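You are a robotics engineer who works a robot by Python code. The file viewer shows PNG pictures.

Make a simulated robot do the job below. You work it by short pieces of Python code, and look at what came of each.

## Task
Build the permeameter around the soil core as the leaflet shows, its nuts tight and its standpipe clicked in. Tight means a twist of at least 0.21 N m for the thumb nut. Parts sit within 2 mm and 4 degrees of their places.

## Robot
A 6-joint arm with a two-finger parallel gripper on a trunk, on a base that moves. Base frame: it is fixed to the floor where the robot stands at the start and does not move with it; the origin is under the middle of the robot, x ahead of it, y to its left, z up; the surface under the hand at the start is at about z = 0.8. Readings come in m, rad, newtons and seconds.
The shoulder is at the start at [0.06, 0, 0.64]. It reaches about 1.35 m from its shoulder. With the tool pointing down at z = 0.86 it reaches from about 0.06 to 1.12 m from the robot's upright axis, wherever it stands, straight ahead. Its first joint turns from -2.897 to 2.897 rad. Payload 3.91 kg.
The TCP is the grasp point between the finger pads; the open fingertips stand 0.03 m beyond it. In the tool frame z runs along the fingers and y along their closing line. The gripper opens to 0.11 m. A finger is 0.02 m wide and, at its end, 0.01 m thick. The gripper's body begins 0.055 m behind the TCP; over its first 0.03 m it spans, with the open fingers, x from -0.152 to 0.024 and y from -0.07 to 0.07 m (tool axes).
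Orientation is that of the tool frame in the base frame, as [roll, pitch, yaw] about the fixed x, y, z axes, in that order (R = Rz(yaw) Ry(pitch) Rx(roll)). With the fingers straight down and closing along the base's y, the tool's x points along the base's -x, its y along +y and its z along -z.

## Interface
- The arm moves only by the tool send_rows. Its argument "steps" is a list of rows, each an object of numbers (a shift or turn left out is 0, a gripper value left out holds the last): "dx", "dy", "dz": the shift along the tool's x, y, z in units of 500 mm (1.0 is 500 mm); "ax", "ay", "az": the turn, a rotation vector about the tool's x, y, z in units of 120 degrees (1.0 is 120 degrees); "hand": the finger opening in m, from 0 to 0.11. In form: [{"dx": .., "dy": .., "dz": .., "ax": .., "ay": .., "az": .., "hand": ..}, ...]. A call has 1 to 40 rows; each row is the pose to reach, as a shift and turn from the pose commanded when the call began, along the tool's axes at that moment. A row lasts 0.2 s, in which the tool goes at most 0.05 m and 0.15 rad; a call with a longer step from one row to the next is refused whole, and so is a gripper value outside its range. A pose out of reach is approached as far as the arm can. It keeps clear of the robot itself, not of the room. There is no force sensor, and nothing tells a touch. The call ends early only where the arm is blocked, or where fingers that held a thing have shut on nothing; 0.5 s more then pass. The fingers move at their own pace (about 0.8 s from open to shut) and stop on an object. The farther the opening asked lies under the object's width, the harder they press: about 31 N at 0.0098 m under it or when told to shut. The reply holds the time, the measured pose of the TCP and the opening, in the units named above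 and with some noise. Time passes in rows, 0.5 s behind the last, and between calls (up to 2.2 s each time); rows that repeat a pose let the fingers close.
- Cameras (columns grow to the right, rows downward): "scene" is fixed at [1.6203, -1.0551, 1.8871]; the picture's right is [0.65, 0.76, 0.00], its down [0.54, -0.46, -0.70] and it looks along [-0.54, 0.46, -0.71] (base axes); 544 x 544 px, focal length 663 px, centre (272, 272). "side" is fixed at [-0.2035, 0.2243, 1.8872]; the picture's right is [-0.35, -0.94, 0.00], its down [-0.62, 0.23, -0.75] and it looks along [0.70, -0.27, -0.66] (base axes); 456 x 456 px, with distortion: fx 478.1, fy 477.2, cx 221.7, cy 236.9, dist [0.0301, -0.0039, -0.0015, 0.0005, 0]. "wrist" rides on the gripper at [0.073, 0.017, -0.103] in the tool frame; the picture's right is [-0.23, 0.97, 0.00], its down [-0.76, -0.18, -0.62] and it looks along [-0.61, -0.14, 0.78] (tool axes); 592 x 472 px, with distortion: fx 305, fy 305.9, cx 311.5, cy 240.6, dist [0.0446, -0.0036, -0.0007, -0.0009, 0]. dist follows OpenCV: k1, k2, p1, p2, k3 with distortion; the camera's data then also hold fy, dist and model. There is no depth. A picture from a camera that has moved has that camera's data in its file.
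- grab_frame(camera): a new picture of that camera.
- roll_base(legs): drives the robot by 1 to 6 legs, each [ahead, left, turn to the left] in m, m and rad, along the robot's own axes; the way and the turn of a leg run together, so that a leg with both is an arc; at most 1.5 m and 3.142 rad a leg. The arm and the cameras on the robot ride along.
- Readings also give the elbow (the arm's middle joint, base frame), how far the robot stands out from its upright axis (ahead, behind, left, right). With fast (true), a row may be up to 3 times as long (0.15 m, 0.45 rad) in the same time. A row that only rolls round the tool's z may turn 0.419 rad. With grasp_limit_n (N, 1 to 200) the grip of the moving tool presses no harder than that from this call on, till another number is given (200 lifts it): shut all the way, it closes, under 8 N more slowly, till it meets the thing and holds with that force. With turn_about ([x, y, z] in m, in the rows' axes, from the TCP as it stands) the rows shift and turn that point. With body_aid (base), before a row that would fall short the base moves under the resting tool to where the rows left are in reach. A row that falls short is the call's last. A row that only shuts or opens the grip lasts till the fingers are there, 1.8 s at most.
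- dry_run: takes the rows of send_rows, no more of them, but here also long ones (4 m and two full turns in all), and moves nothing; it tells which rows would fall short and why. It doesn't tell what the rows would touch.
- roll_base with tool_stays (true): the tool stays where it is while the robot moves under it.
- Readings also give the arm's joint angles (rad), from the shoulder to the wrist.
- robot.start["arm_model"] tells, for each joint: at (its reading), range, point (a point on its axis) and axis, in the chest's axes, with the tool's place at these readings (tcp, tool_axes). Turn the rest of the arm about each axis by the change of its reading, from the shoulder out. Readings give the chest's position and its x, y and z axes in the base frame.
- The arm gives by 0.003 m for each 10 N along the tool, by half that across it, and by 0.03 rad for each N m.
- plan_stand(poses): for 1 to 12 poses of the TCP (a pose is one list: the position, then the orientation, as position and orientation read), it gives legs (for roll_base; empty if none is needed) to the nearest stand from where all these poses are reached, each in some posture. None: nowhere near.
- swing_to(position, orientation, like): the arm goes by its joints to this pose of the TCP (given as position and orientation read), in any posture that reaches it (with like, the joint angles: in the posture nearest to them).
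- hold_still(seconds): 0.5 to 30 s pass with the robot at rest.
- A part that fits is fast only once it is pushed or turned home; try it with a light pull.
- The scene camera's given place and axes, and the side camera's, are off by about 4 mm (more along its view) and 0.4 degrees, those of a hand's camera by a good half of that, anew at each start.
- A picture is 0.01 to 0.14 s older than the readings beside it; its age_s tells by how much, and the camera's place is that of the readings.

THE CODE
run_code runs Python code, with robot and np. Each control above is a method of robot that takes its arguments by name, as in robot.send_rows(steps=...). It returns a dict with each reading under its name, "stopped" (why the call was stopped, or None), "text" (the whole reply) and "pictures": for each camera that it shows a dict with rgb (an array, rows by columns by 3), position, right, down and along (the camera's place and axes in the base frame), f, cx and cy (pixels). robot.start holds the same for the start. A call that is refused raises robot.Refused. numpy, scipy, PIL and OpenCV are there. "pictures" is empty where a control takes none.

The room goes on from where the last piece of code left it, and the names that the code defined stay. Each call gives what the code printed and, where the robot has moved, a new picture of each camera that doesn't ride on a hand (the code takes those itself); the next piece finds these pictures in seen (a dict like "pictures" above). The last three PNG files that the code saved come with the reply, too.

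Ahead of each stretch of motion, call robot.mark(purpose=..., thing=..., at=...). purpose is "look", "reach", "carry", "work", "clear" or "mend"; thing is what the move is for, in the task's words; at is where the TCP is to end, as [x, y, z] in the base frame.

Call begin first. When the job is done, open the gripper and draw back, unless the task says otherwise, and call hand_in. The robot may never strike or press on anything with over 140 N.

Request:
begin()

```text
The code runs in /workdir/runs/start0.
time_s: 0.0
position: [0.6553, 0.0548, 1.1442]
orientation: [-3.139, 0.0, 3.139]
width: 0.1099
joint angles: [-0.093, 0.019, 0.0, 1.415, -0.002, 1.702, 0.094]
elbow: [0.1165, 0.0058, 1.2319]
robot x, y, heading: [0.0006, -0.0009, 0.002]
stands out: [0.809, 0.305, 0.305, 0.305]
chest position: [0.0623, 0.0006, 0.6386]
chest axes: [[1.0, 0.0, -0.0031], [0.0, 1.0, -0.0002], [0.0031, 0.0002, 1.0]]
at 0 s; pictures: scene, side
```

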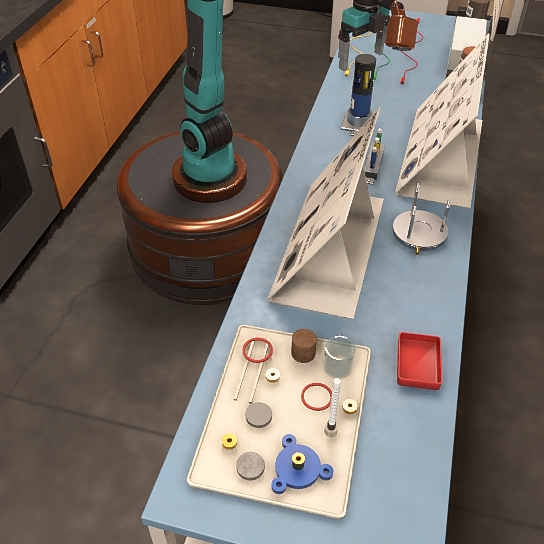

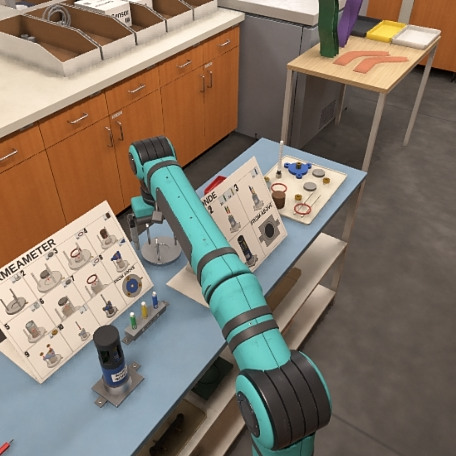

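```python
from PIL import Image
import cv2, json
print(robot.start.keys())
print(robot.start['arm_model'])
print(robot.start['text'])
P={}
for c in ['scene','side','wrist']:
    r=robot.grab_frame(camera=c)
    P[c]=r['pictures'][c]
    print(c,{k:v for k,v in P[c].items() if k!='rgb'})
def save(img,name,scale=1,box=None):
    im=Image.fromarray(np.asarray(img).astype(np.uint8))
    if box: im=im.crop(box)
    if scale!=1: im=im.resize((int(im.width*scale),int(im.height*scale)),Image.LANCZOS)
    im.save(name)
save(P['wrist']['rgb'],'w.png',2)
save(P['side']['rgb'],'s.png',5,(0,190,200,400))
save(P['scene']['rgb'],'c.png',4.5,(170,310,390,530))
```

```text
dict_keys(['stopped', 'text', 'time_s', 'position', 'orientation', 'width', 'joint angles', 'elbow', 'robot x, y, heading', 'stands out', 'chest position', 'chest axes', 'pictures', 'arm_model'])
{'at': [-0.09233, 0.01955, 0.0, 1.41616, -0.00105, 1.70222, 0.09372], 'range': [[-2.86234, 2.86234], [-1.46608, 2.05949], [0.0, 0.0], [0.03491, 2.56563], [-2.86234, 2.86234], [-2.00713, 2.00713], [-3.00197, 3.00197]], 'point': [[-0.0015, -0.0001, -0.1493], [-0.002, -0.0001, 0.0007], [0.001, 0.0002, 0.1785], [0.0538, 0.0051, 0.5927], [0.2202, 0.0205, 0.6626], [0.5871, 0.0545, 0.7138], [0.5876, 0.0544, 0.6438]], 'axis': [[0.0031, 0.0002, -1.0], [-0.0922, 0.9957, -0.0001], [0.0, 0.0, 0.0], [-0.0922, 0.9957, -0.0001], [0.9863, 0.0913, 0.1377], [-0.092, 0.9958, -0.0011], [0.0068, -0.0005, -1.0]], 'slides': [False, False, False, False, False, False, False], 'tcp': [0.5885, 0.0544, 0.5088], 'tool_axes': [[-1.0, 0.0015, -0.0068], [0.0015, 1.0, -0.0005], [0.0068, -0.0005, -1.0]]}
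time_s: 0.0
position: [0.6553, 0.0548, 1.1442]
orientation: [-3.139, 0.0, 3.139]
width: 0.1099
joint angles: [-0.093, 0.019, 0.0, 1.415, -0.002, 1.702, 0.094]
elbow: [0.1165, 0.0058, 1.2319]
robot x, y, heading: [0.0006, -0.0009, 0.002]
stands out: [0.809, 0.305, 0.305, 0.305]
chest position: [0.0623, 0.0006, 0.6386]
chest axes: [[1.0, 0.0, -0.0031], [0.0, 1.0, -0.0002], [0.0031, 0.0002, 1.0]]
scene {'position': array([ 1.6203, -1.0551,  1.8871]), 'right': array([0.6491, 0.7607, 0.    ]), 'down': array([ 0.5402, -0.461 , -0.704 ]), 'along': array([-0.5355,  0.457 , -0.7102]), 'f': 663.1, 'cx': 272.0, 'cy': 272.0, 'age_s': 0.068}
side {'position': array([-0.2035,  0.2243,  1.8872]), 'right': array([-0.3545, -0.935 ,  0.    ]), 'down': array([-0.6166,  0.2338, -0.7518]), 'along': array([ 0.7029, -0.2665, -0.6594]), 'f': 478.1, 'cx': 221.7, 'cy': 236.9, 'fy': 477.2, 'dist': array([ 0.0301, -0.0039, -0.0015,  0.0005,  0.    ]), 'model': 'radial', 'age_s': 0.071}
wrist {'position': array([0.5815, 0.0725, 1.2458]), 'right': array([ 0.2274,  0.9738, -0.001 ]), 'down': array([ 0.7619, -0.1772,  0.623 ]), 'along': array([ 0.6066, -0.1424, -0.7822]), 'f': 305.0, 'cx': 311.5, 'cy': 240.6, 'fy': 305.9, 'dist': array([ 0.0446, -0.0036, -0.0007, -0.0009,  0.    ]), 'model': 'radial', 'age_s': 0.085}
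at 0 s; pictures: w.png, s.png, c.png
```

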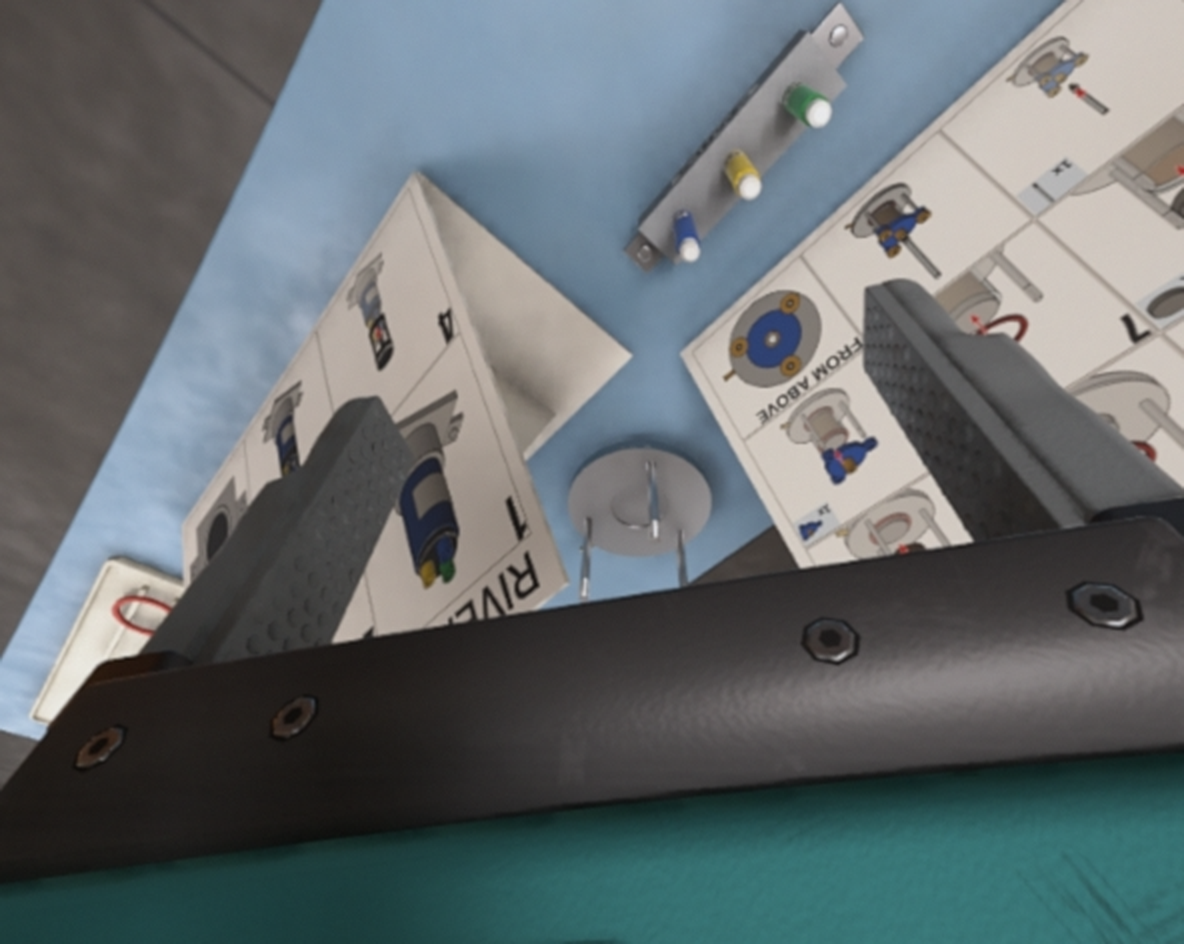

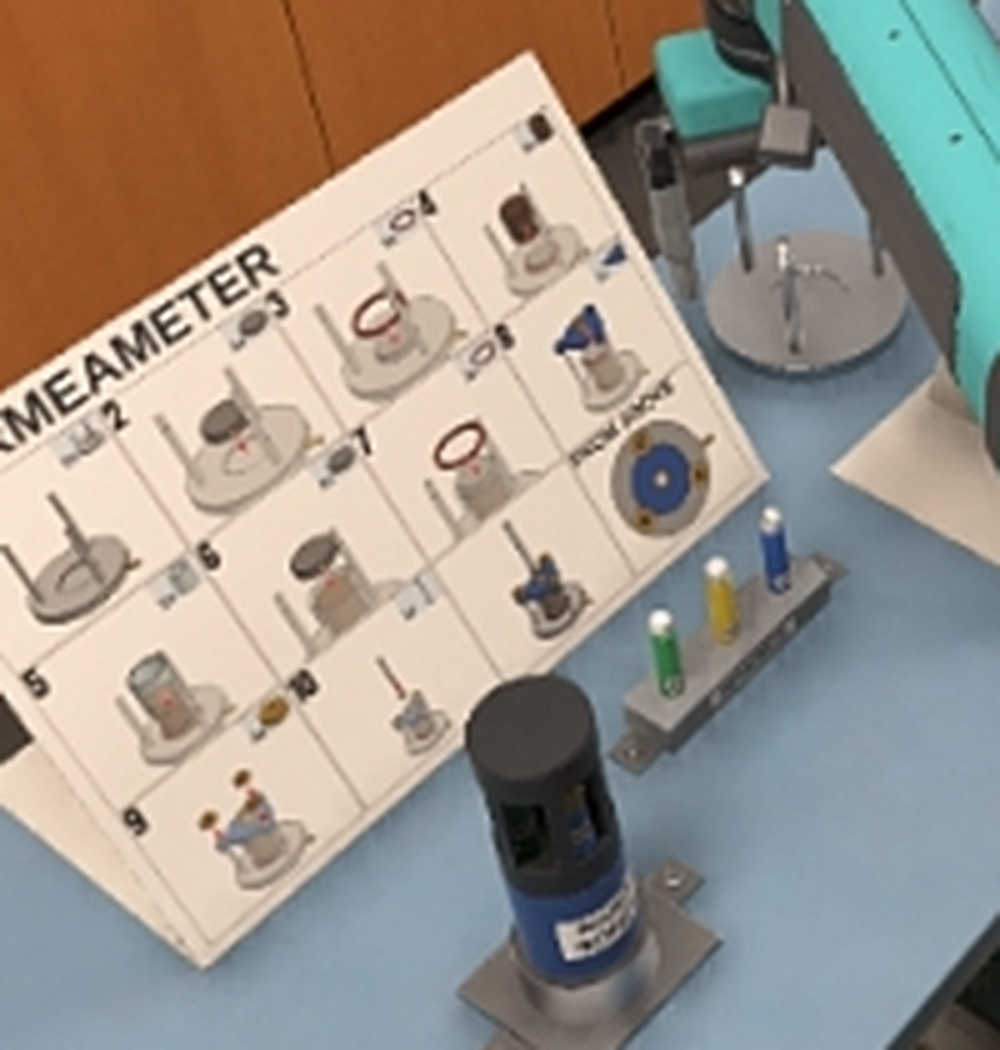

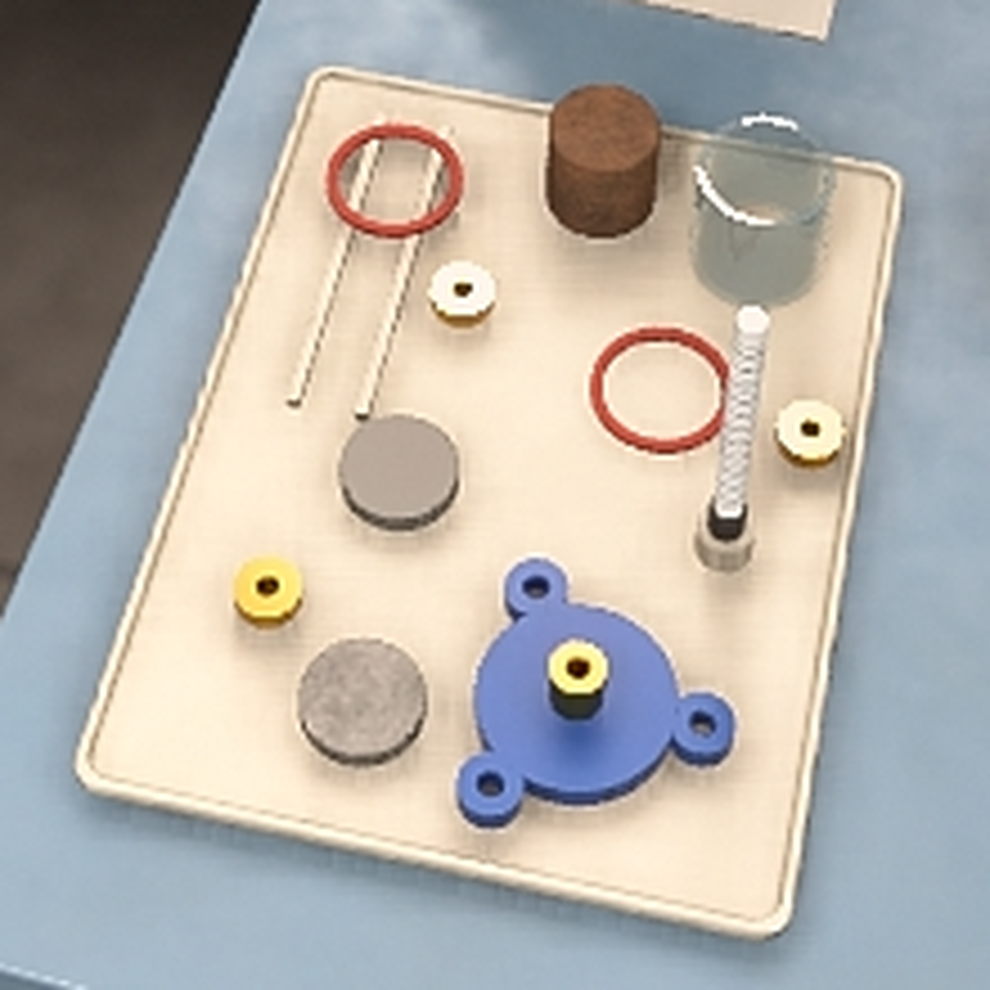

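```python
from scipy.spatial.transform import Rotation as Rot
def grab(c,n=1):
    acc=None
    for i in range(n):
        r=robot.grab_frame(camera=c); p=r['pictures'][c]
        a=p['rgb'].astype(float)
        if acc is None: acc=a; q={k:(np.array(v,float) if k in('position','right','down','along') else v) for k,v in p.items()}
        else:
            acc=acc+a
            for k in ('position','right','down','along'): q[k]=q[k]+p[k]
    q['rgb']=acc/n
    for k in ('position','right','down','along'): q[k]=q[k]/n
    return q
def KD(p):
    K=np.array([[p['f'],0,p['cx']],[0,p.get('fy',p['f']),p['cy']],[0,0,1.]]); D=np.array(p.get('dist',np.zeros(5)),float)
    return K,D
def Rc(p):
    M=np.array([p['right'],p['down'],p['along']],float)
    U,_,V=np.linalg.svd(M); return U@V
def ray(p,uv):
    K,D=KD(p); uv=np.array(uv,float).reshape(-1,1,2)
    n=cv2.undistortPoints(uv,K,D).reshape(-1,2)
    d=np.c_[n,np.ones(len(n))]@Rc(p)
    return d/np.linalg.norm(d,axis=1)[:,None]
def bp(p,uv,z):
    d=ray(p,uv); o=np.array(p['position']); t=(z-o[2])/d[:,2]
    return np.squeeze(o+d*t[:,None])
def proj(p,X):
    K,D=KD(p); X=np.array(X,float).reshape(-1,3)
    Y=(X-p['position'])@Rc(p).T
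    uv,_=cv2.projectPoints(Y,np.zeros(3),np.zeros(3),K,D)
    return np.squeeze(uv)
def tri(obs):
    A=np.zeros((3,3));b=np.zeros(3)
    for p,uv in obs:
        d=ray(p,uv)[0];M=np.eye(3)-np.outer(d,d);A+=M;b+=M@p['position']
    X=np.linalg.solve(A,b)
    return X,[np.round(proj(p,X)-uv,1) for p,uv in obs]
np.set_printoptions(precision=4,suppress=True,linewidth=150)
import time
t=time.time()
S0=grab('scene',16);D0=grab('side',16);W0=grab('wrist',16)
print(time.time()-t, robot.grab_frame(camera='side')['text'])
save(D0['rgb'],'s.png',6,(0,195,165,390))
save(S0['rgb'],'c.png',8,(370,160,490,280))
save(D0['rgb'],'d.png',9,(245,130,365,240))
```

```text
14.65679931640625 taken
at 0 s; pictures: s.png, c.png, d.png
```

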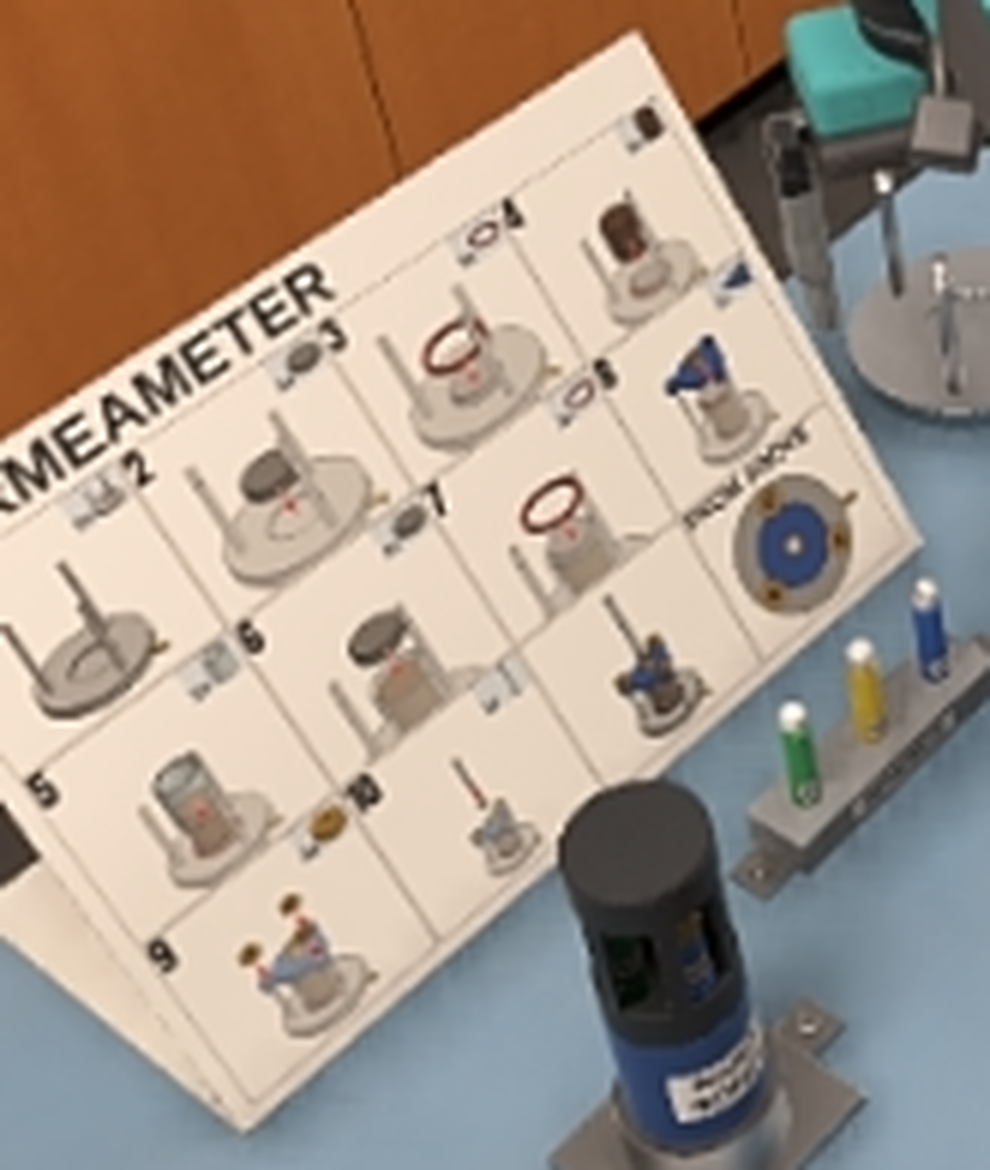

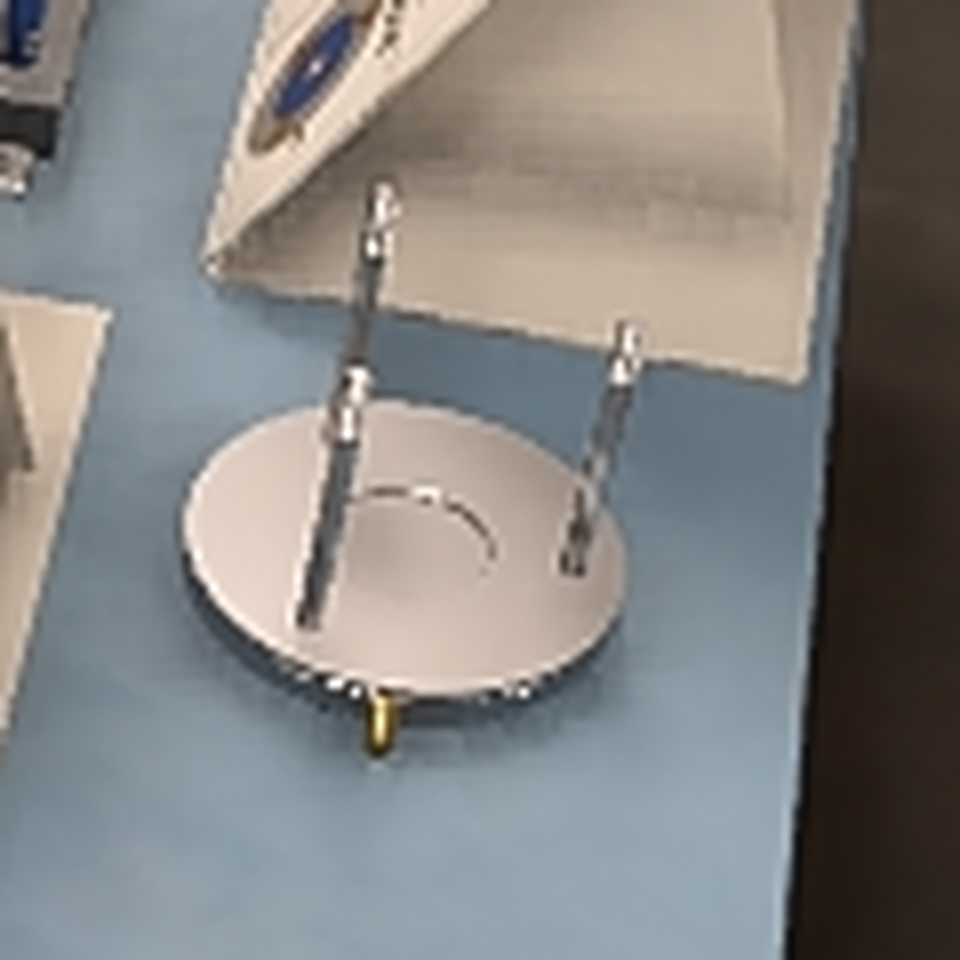

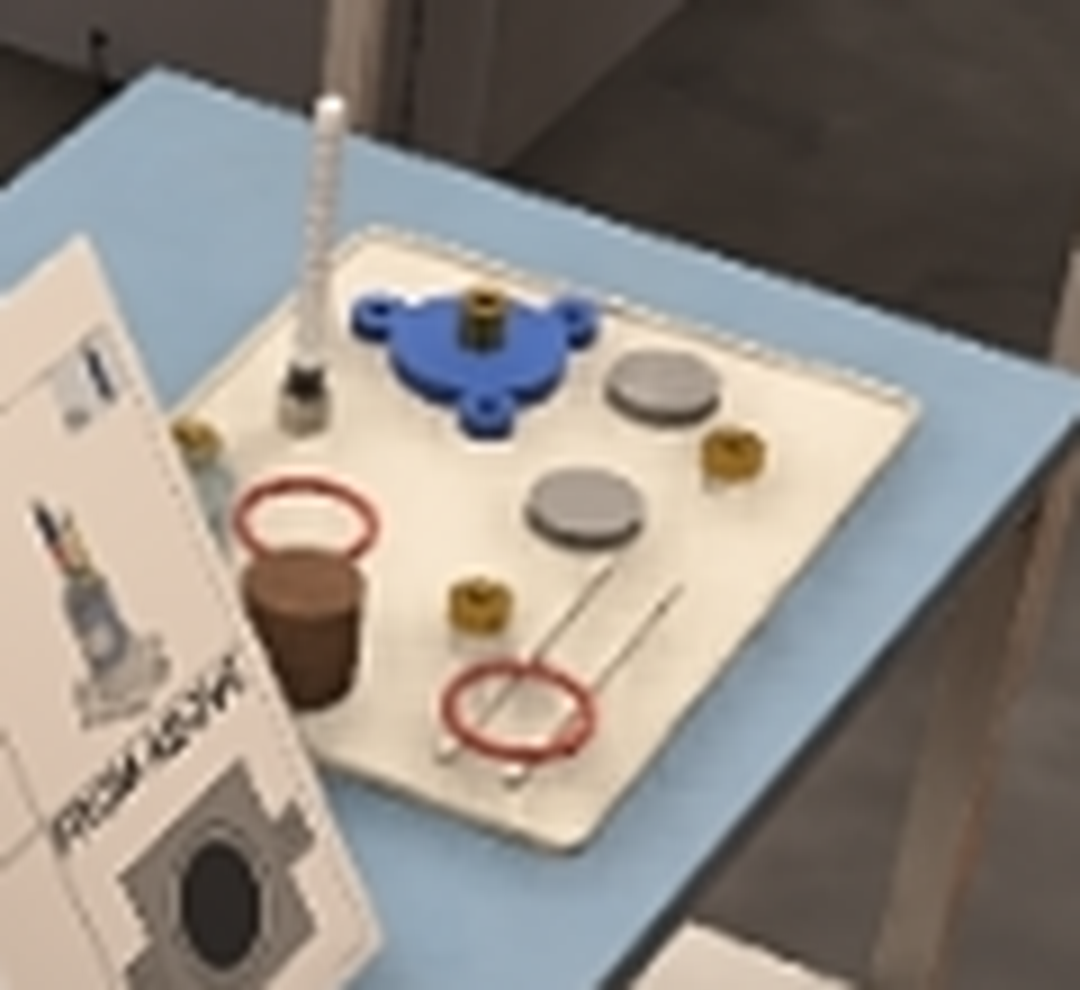

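```python
sc=lambda x,y:np.array([170+x/4.5,310+y/4.5]); sd=lambda x,y:np.array([245+x/9,130+y/9])
pts={'ringA':((396,180),(519,710)),'core':((604,128),(303,578)),'nut1':((463,290),(480,595)),'nut2':((268,586),(733,445)),'nut3':((810,428),(195,435)),
'ringB':((662,389),(306,522)),'smooth':((399,467),(585,503)),'speck':((362,697),(662,381)),'coupler':((578,667),(483,300)),'ear1':((536,587),(486,408)),'ear2':((702,723),(379,312)),'ear3':((489,785),(572,314)),'pipe':((752,320),(331,104)),
'trayc1':((312,68),(570,850)),'trayc2':((78,785),(920,398)),'trayc3':((785,935),(368,228))}
E={}
for k,(a,b) in pts.items():
    X,e=tri([(S0,sc(*a)),(D0,sd(*b))]);E[k]=X;print(k,X,e)
print('table corner',tri([(S0,(141,517)),(D0,(368,173))]))
print('leaf2 top R',tri([(S0,(380,107)),(D0,(196,193))]))
for uv in [(268,299),(355,317),(383,199),(395,193),(471,207),(141,517),(460,400),(475,200),(250,250),(340,30)]: print(uv,bp(S0,uv,0.8))
print('base',bp(S0,(370+403/8,160+547/8),0.81),bp(W0,(320,250),0.81),bp(D0,(806/5,190+300/5),0.81))
print(tri([(S0,(370+403/8,160+547/8)),(W0,(320,250)),(D0,(806/5,190+300/5))]))
save(S0['rgb'],'c.png',3.5,(250,0,544,330))
save(D0['rgb'],'d.png',4,(60,120,320,370))
save(W0['rgb'],'w.png',4,(330,0,592,300))
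```

```text
ringA [ 0.9696 -0.5349  0.8232] [array([ 0.8, -0.1]), array([0.5, 0.1])]
core [ 1.0318 -0.4662  0.8638] [array([ 1.1, -0.2]), array([0.6, 0.2])]
nut1 [ 1.0381 -0.5532  0.8283] [array([ 1.1, -0.1]), array([0.6, 0.1])]
nut2 [ 1.0971 -0.7061  0.8278] [array([ 1.2, -0.1]), array([0.6, 0.1])]
nut3 [ 1.1851 -0.4904  0.8295] [array([ 0.5, -0.1]), array([0.2, 0.1])]
ringB [ 1.1254 -0.5167  0.8163] [array([ 0.9, -0.2]), array([0.5, 0.1])]
smooth [ 1.0865 -0.6292  0.8236] [array([ 1.3, -0.1]), array([0.6, 0.1])]
speck [ 1.1573 -0.7063  0.8232] [array([ 1.5, -0.1]), array([0.6, 0.1])]
coupler [ 1.2116 -0.6431  0.8471] [array([ 1.4, -0.2]), array([0.6, 0.1])]
ear1 [ 1.1652 -0.6231  0.8239] [array([ 1.3, -0.2]), array([0.6, 0.1])]
ear2 [ 1.2511 -0.6137  0.824 ] [array([ 1.2, -0.2]), array([0.5, 0.1])]
ear3 [ 1.2175 -0.6935  0.8249] [array([ 1.3, -0.1]), array([0.5, 0.1])]
pipe [ 1.1972 -0.549   0.9726] [array([ 1. , -0.2]), array([0.4, 0.1])]
trayc1 [ 0.8901 -0.5178  0.8165] [array([ 1.7, -0.1]), array([1. , 0.2])]
trayc2 [ 1.1126 -0.8107  0.8174] [array([ 1.3, -0.1]), array([0.6, 0. ])]
trayc3 [ 1.3293 -0.6469  0.816 ] [array([ 0.7, -0.1]), array([0.3, 0.1])]
table corner (array([ 1.1042, -0.9024,  0.8066]), [array([ 0.7, -0. ]), array([0.3, 0. ])])
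leaf2 top R (array([ 0.8145, -0.0768,  1.1241]), [array([-4.8,  2. ]), array([-3.5, -1.9])])
(268, 299) [ 0.859  -0.4171  0.8   ]
(355, 317) [ 1.0213 -0.308   0.8   ]
(383, 199) [0.7847 0.0361 0.8   ]
(395, 193) [0.7881 0.0783 0.8   ]
(471, 207) [0.9528 0.1834 0.8   ]
(141, 517) [ 1.1003 -0.9023  0.8   ]
(460, 400) [ 1.3027 -0.3052  0.8   ]
(475, 200) [0.9419 0.2141 0.8   ]
(250, 250) [ 0.7102 -0.3475  0.8   ]
(340, 30) [0.0227 0.6315 0.8   ]
base [0.9294 0.0117 0.81  ] [0.9449 0.0036 0.81  ] [ 0.9541 -0.0003  0.81  ]
(array([0.9372, 0.003 , 0.8216]), [array([ 0.9, -0.4]), array([-1.,  1.]), array([0.1, 0.9])])
at 0 s; pictures: c.png, d.png, w.png
```

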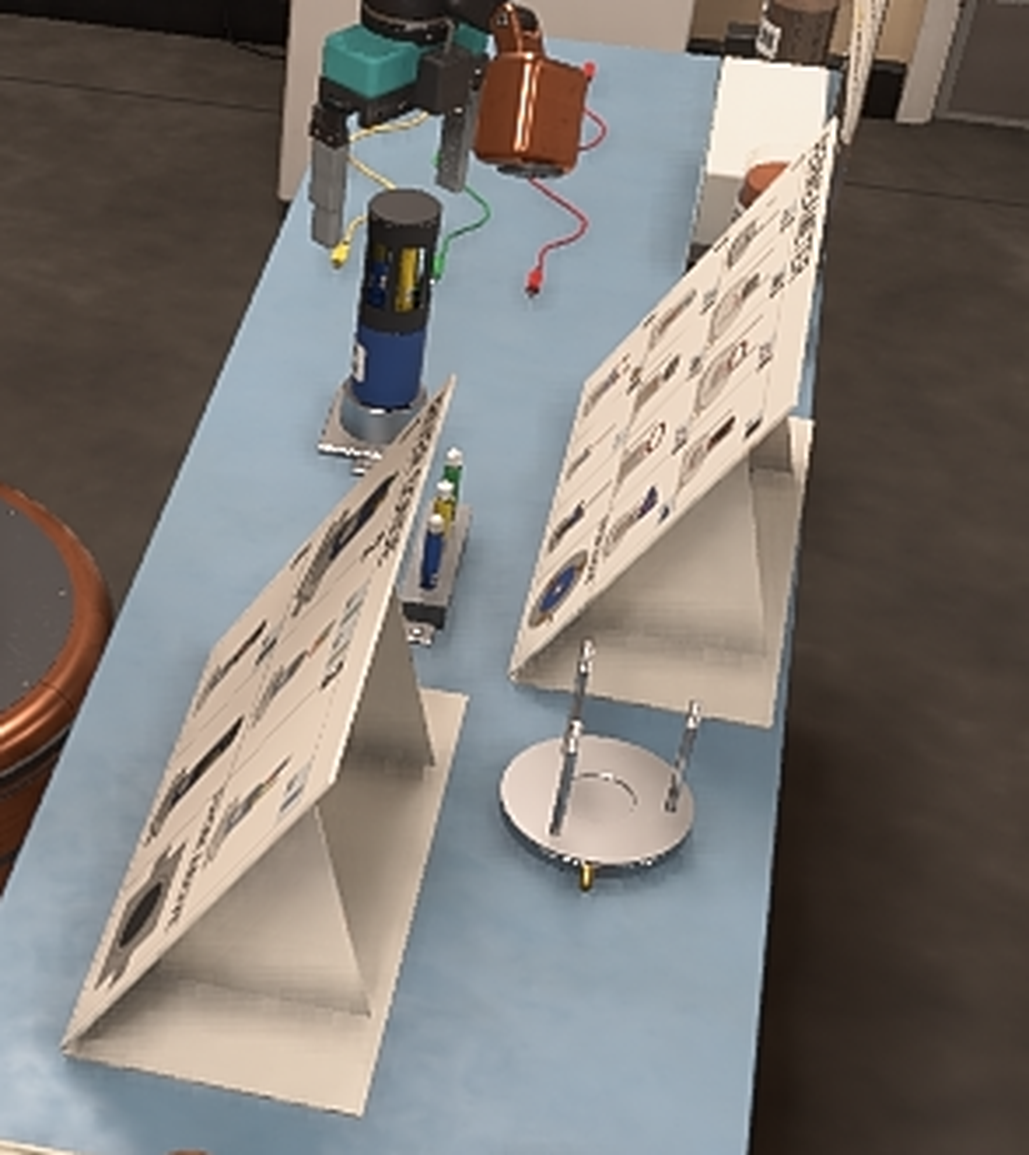

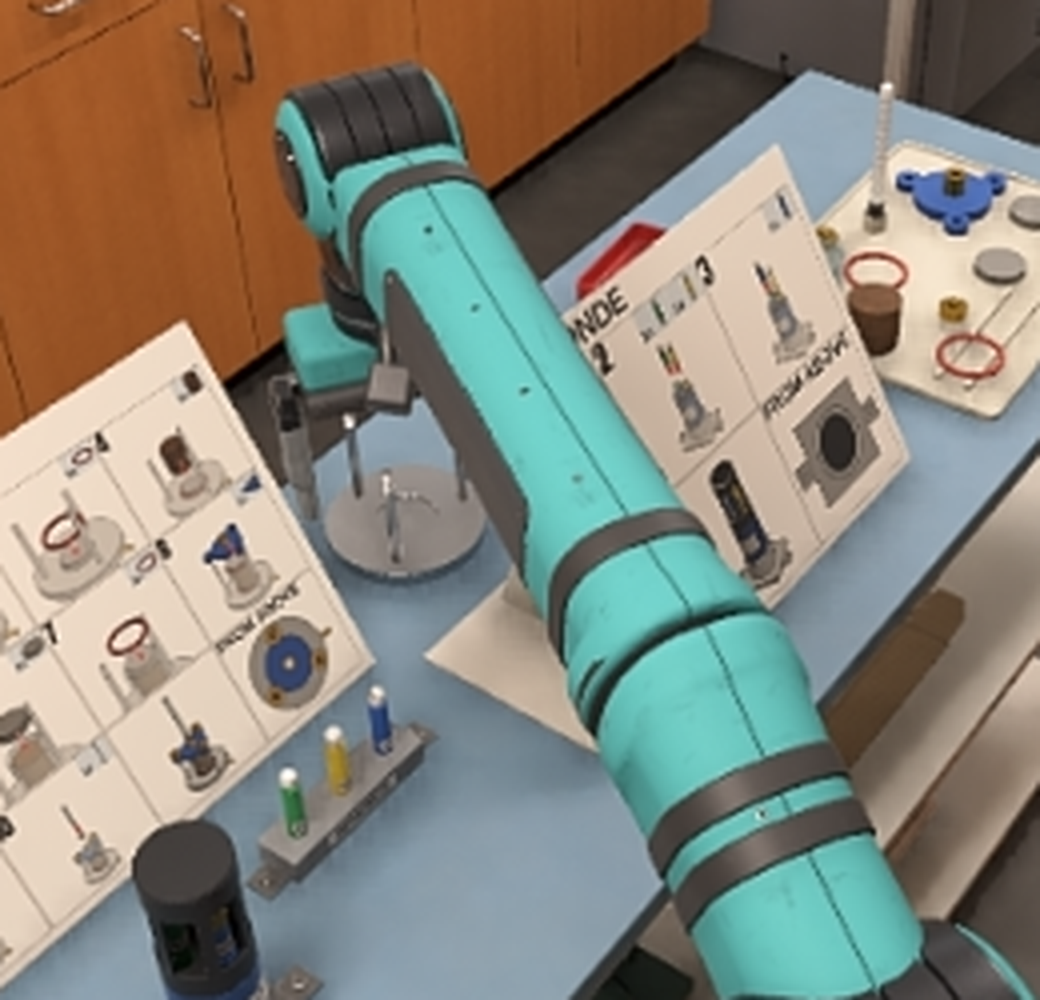

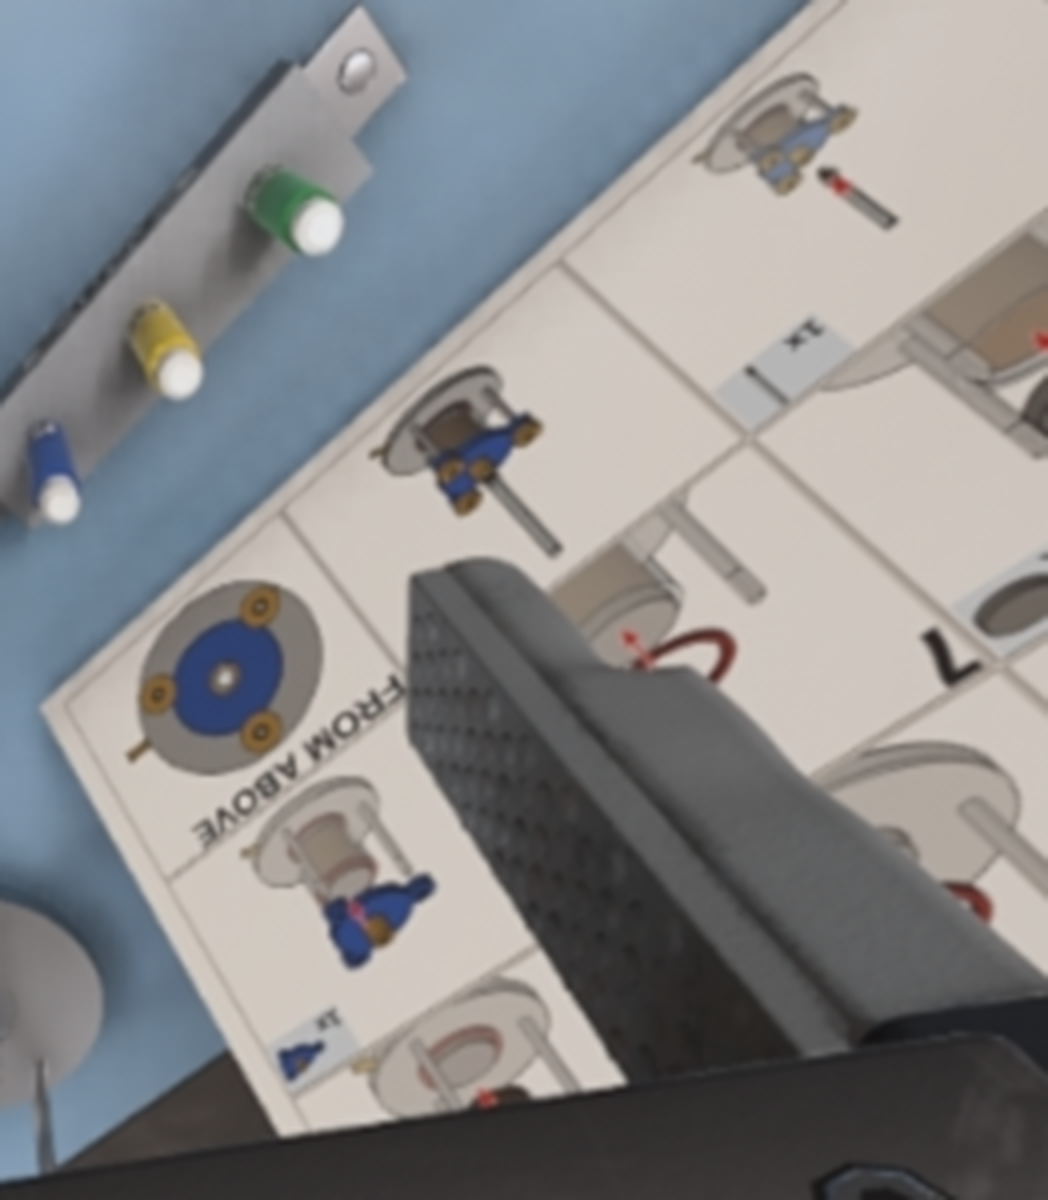

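```python
sc=lambda x,y:np.array([250+x/3.5,y/3.5]); sd=lambda x,y:np.array([60+x/4,120+y/4])
e0=bp(S0,(141,517),0.805);e1=bp(S0,(340,30),0.805)
ub=(e1-e0)/np.linalg.norm(e1-e0);ua=np.cross(ub,[0,0,1]);print(ua,ub,np.degrees(np.arctan2(ua[1],ua[0])))
TB=np.array([ua,ub,[0,0,1]])
ab=lambda X:np.array(X)@TB.T
def show(n,o):
    X,e=tri(o);print(n,X,ab(X),e);return X
L2a=show('L2 top low',[(S0,sc(332,783)),(D0,sd(776,145))])
L2b=show('L2 top high',[(S0,sc(455,375)),(W0,(284,292))])
L1a=show('L1 top low',[(S0,sc(793,407)),(D0,sd(184,321))])
show('L1 bottom low',[(S0,sc(508,676)),(D0,sd(375,662)),(W0,(340.5,176.5))])
show('L2 back high',[(S0,sc(468,696)),(D0,sd(424,657)),(W0,(316.5,177.5))])
show('L2 bottom low',[(S0,sc(62,1047)),(D0,sd(911,460))])
for k in E: print(k,ab(E[k]))
print('floor')
for uv in [(238,131),(200,160),(120,213),(310,158),(368,173),(404,147),(283,141),(440,110),(456,112)]: print(uv,ab(bp(D0,uv,0)))
for uv in [(245,14),(0,112),(120,75)]: print('counter',uv,ab(bp(D0,uv,0.9)))
for uv in [(288,63),(386,91),(440,35)]: print('table2',uv,ab(bp(D0,uv,0.75)))
for uv in [(544,544),(544,40),(490,35),(62,232),(0,300),(0,544),(185,75)]: print('scene floor',uv,ab(bp(S0,uv,0)))
save(D0['rgb'],'d.png',2.4)
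save(S0['rgb'],'c.png',2)
```

```text
[ 0.8183  0.5749 -0.    ] [-0.5749  0.8183  0.    ] 35.08927702553588
L2 top low [ 0.9965 -0.3423  1.0703] [ 0.6186 -0.8529  1.0703] [array([ 0.6, -0.1]), array([0.3, 0.1])]
L2 top high [0.7623 0.0052 1.0727] [ 0.6267 -0.434   1.0727] [array([ 0.7, -0.2]), array([-1.7, -1. ])]
L1 top low [0.9283 0.1443 1.0712] [ 0.8425 -0.4156  1.0712] [array([ 0.4, -0.3]), array([0.3, 0.2])]
L1 bottom low [0.8013 0.0645 0.8156] [ 0.6928 -0.4078  0.8156] [array([ 0.9, -0.3]), array([-0. ,  0.2]), array([-1.3, -0.5])]
L2 back high [0.796  0.0278 0.8125] [ 0.6673 -0.4348  0.8125] [array([ 0.9, -0.2]), array([-0. ,  0.1]), array([-1.4, -0.5])]
L2 bottom low [ 0.8691 -0.4249  0.8138] [ 0.4669 -0.8473  0.8138] [array([ 0.5, -0.1]), array([0.3, 0.1])]
ringA [ 0.4859 -0.9951  0.8232]
core [ 0.5762 -0.9746  0.8638]
nut1 [ 0.5315 -1.0494  0.8283]
nut2 [ 0.4918 -1.2084  0.8278]
nut3 [ 0.6878 -1.0826  0.8295]
ringB [ 0.6239 -1.0698  0.8163]
smooth [ 0.5274 -1.1394  0.8236]
speck [ 0.5409 -1.2432  0.8232]
coupler [ 0.6217 -1.2227  0.8471]
ear1 [ 0.5952 -1.1797  0.8239]
ear2 [ 0.6709 -1.2214  0.824 ]
ear3 [ 0.5975 -1.2673  0.8249]
pipe [ 0.6641 -1.1374  0.9726]
trayc1 [ 0.4307 -0.9354  0.8165]
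trayc2 [ 0.4444 -1.303   0.8174]
trayc3 [ 0.7159 -1.2935  0.816 ]
floor
(238, 131) [ 1.7836 -2.6165  0.    ]
(200, 160) [ 1.7816 -2.0986  0.    ]
(120, 213) [ 1.8327 -1.3084  0.    ]
(310, 158) [ 1.1273 -2.5735  0.    ]
(368, 173) [ 0.7017 -2.6213  0.    ]
(404, 147) [ 0.6085 -3.107   0.    ]
(283, 141) [ 1.4102 -2.6792  0.    ]
(440, 110) [ 0.5553 -3.8678  0.    ]
(456, 112) [ 0.4344 -3.903   0.    ]
counter (245, 14) [ 1.718  -2.5607  0.9   ]
counter (0, 112) [ 1.8717 -0.7733  0.9   ]
counter (120, 75) [ 1.7181 -1.3712  0.9   ]
table2 (288, 63) [ 1.2605 -2.3346  0.75  ]
table2 (386, 91) [ 0.6265 -2.2798  0.75  ]
table2 (440, 35) [ 0.6314 -3.3276  0.75  ]
scene floor (544, 544) [ 1.2754 -0.8466  0.    ]
scene floor (544, 40) [1.3694 2.3737 0.    ]
scene floor (490, 35) [ 1.0469  2.3597 -0.    ]
scene floor (62, 232) [-0.6736  0.0262 -0.    ]
scene floor (0, 300) [-0.7224 -0.3908  0.    ]
scene floor (0, 544) [-0.2254 -1.233  -0.    ]
scene floor (185, 75) [-0.6183  1.4195  0.    ]
at 0 s; pictures: d.png, c.png
```

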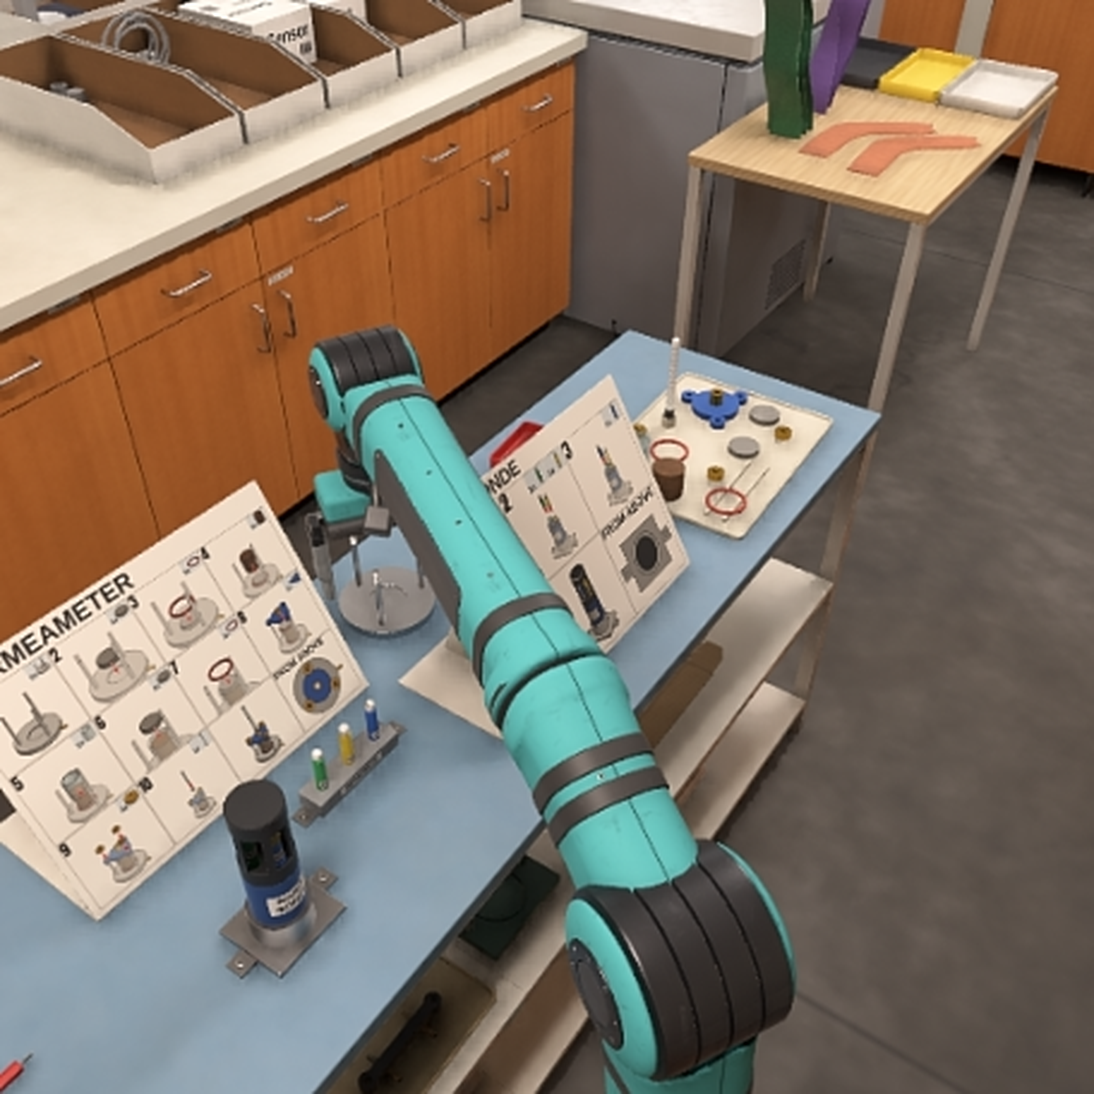

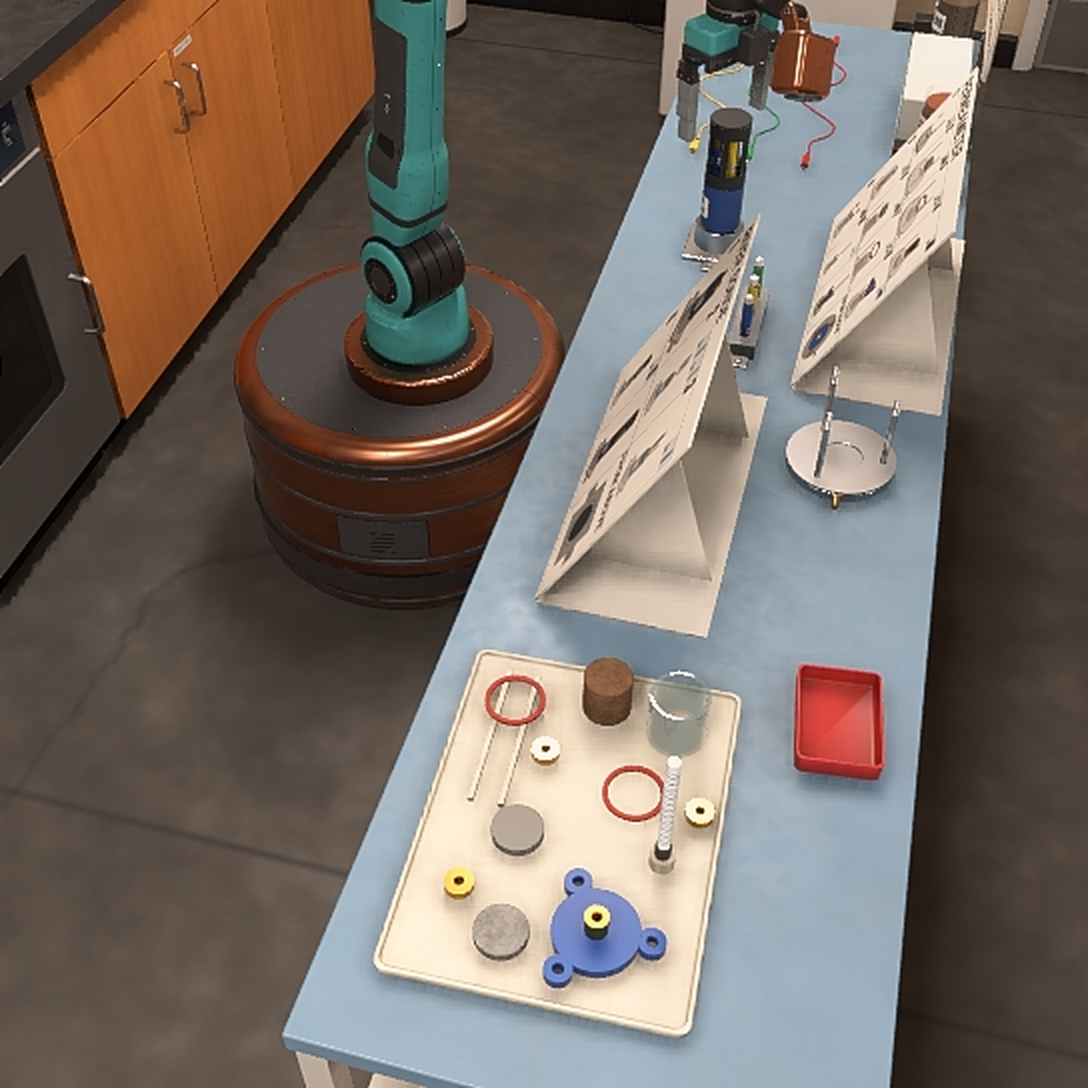

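```python
s8=lambda x,y:np.array([370+x/8,160+y/8]); d5=lambda x,y:np.array([x/5,190+y/5]); w2=lambda x,y:np.array([x/2,y/2])
show('A top',[(S0,s8(385,187)),(D0,d5(783,248)),(W0,w2(656,533))])
show('A bot',[(D0,d5(796,348)),(W0,w2(650,463)),(S0,s8(338,425))])
show('B top',[(S0,s8(357,374)),(W0,w2(583,592))])
show('B bot',[(S0,s8(307,622)),(W0,w2(587,520)),(D0,d5(878,272))])
show('C top',[(S0,s8(628,330)),(D0,d5(737,175))])
show('C bot',[(S0,s8(570,570)),(D0,d5(749,268)),(W0,w2(680,532))])
def Rm(o): return Rot.from_euler('xyz',o).as_matrix()
p0=np.array(robot.start['position']);R0=Rm(robot.start['orientation'])
def overlay(p,curves,name,scale,box=None,pts=None,gain=1):
    if box is None: box=(0,0,p['rgb'].shape[1],p['rgb'].shape[0])
    box=tuple(int(b) for b in box)
    im=Image.fromarray(np.clip(p['rgb']*gain,0,255).astype(np.uint8)).crop(box); im=im.resize((int(im.width*scale),int(im.height*scale)),Image.BICUBIC)
    a=np.array(im).copy()
    cols=[(0,255,0),(255,0,255),(0,255,255),(255,255,0),(255,0,0),(0,0,255)]
    for i,c in enumerate(curves):
        uv=(proj(p,c).reshape(-1,2)-box[:2])*scale-0.5
        cv2.polylines(a,[np.round(uv*16).astype(np.int32)],False,cols[i%6],1,cv2.LINE_AA,4)
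    if pts is not None:
        for uv in (proj(p,pts).reshape(-1,2)-box[:2])*scale-0.5: cv2.circle(a,tuple(np.round(uv*16).astype(int).tolist()),24,(0,255,0),-1,cv2.LINE_AA,4)
    if name: Image.fromarray(a).save(name)
    return a
def rect(x0,x1,y0,y1,z): return np.array([[x0,y0,z],[x1,y0,z],[x1,y1,z],[x0,y1,z],[x0,y0,z]])
T=lambda c:p0+c@R0.T
cs=[T(rect(-.152,.024,-.07,.07,-.055)),T(rect(-.152,-.08,-.035,.035,-.085)),T(rect(-.01,.01,.055,.065,.03)),T(rect(-.01,.01,-.055,-.065,.03)),T(np.array([[0,0,0],[0,0,-.205]]))]
overlay(S0,cs,'c.png',9,(320,0,440,90))
overlay(D0,cs,'d.png',8,(100,130,220,280))
overlay(W0,cs[2:4],'w.png',2)
```

```text
A top [0.889  0.0242 0.9177] [ 0.7414 -0.4912  0.9177] [array([-0.2,  0. ]), array([-0.5,  0.1]), array([-0.7,  0.2])]
A bot [0.8913 0.0223 0.8288] [ 0.7421 -0.4941  0.8288] [array([-0.1,  0.3]), array([-0.6,  0.4]), array([ 0.3, -0.1])]
B top [ 0.9401 -0.0453  0.916 ] [ 0.7432 -0.5775  0.916 ] [array([ 0.3, -0.1]), array([-0.4, -0.2])]
B bot [ 0.9441 -0.0487  0.8259] [ 0.7445 -0.5825  0.8259] [array([ 1.1, -0.4]), array([-1. ,  0.1]), array([0.2, 0.5])]
C top [0.9747 0.0315 0.9121] [ 0.8157 -0.5345  0.9121] [array([-0.4,  0.2]), array([-0.3, -0.2])]
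C bot [0.979  0.031  0.8249] [ 0.8189 -0.5374  0.8249] [array([ 1.3, -0.6]), array([-0.2,  0.6]), array([-1.8,  0.1])]
at 0 s; pictures: c.png, d.png, w.png
```

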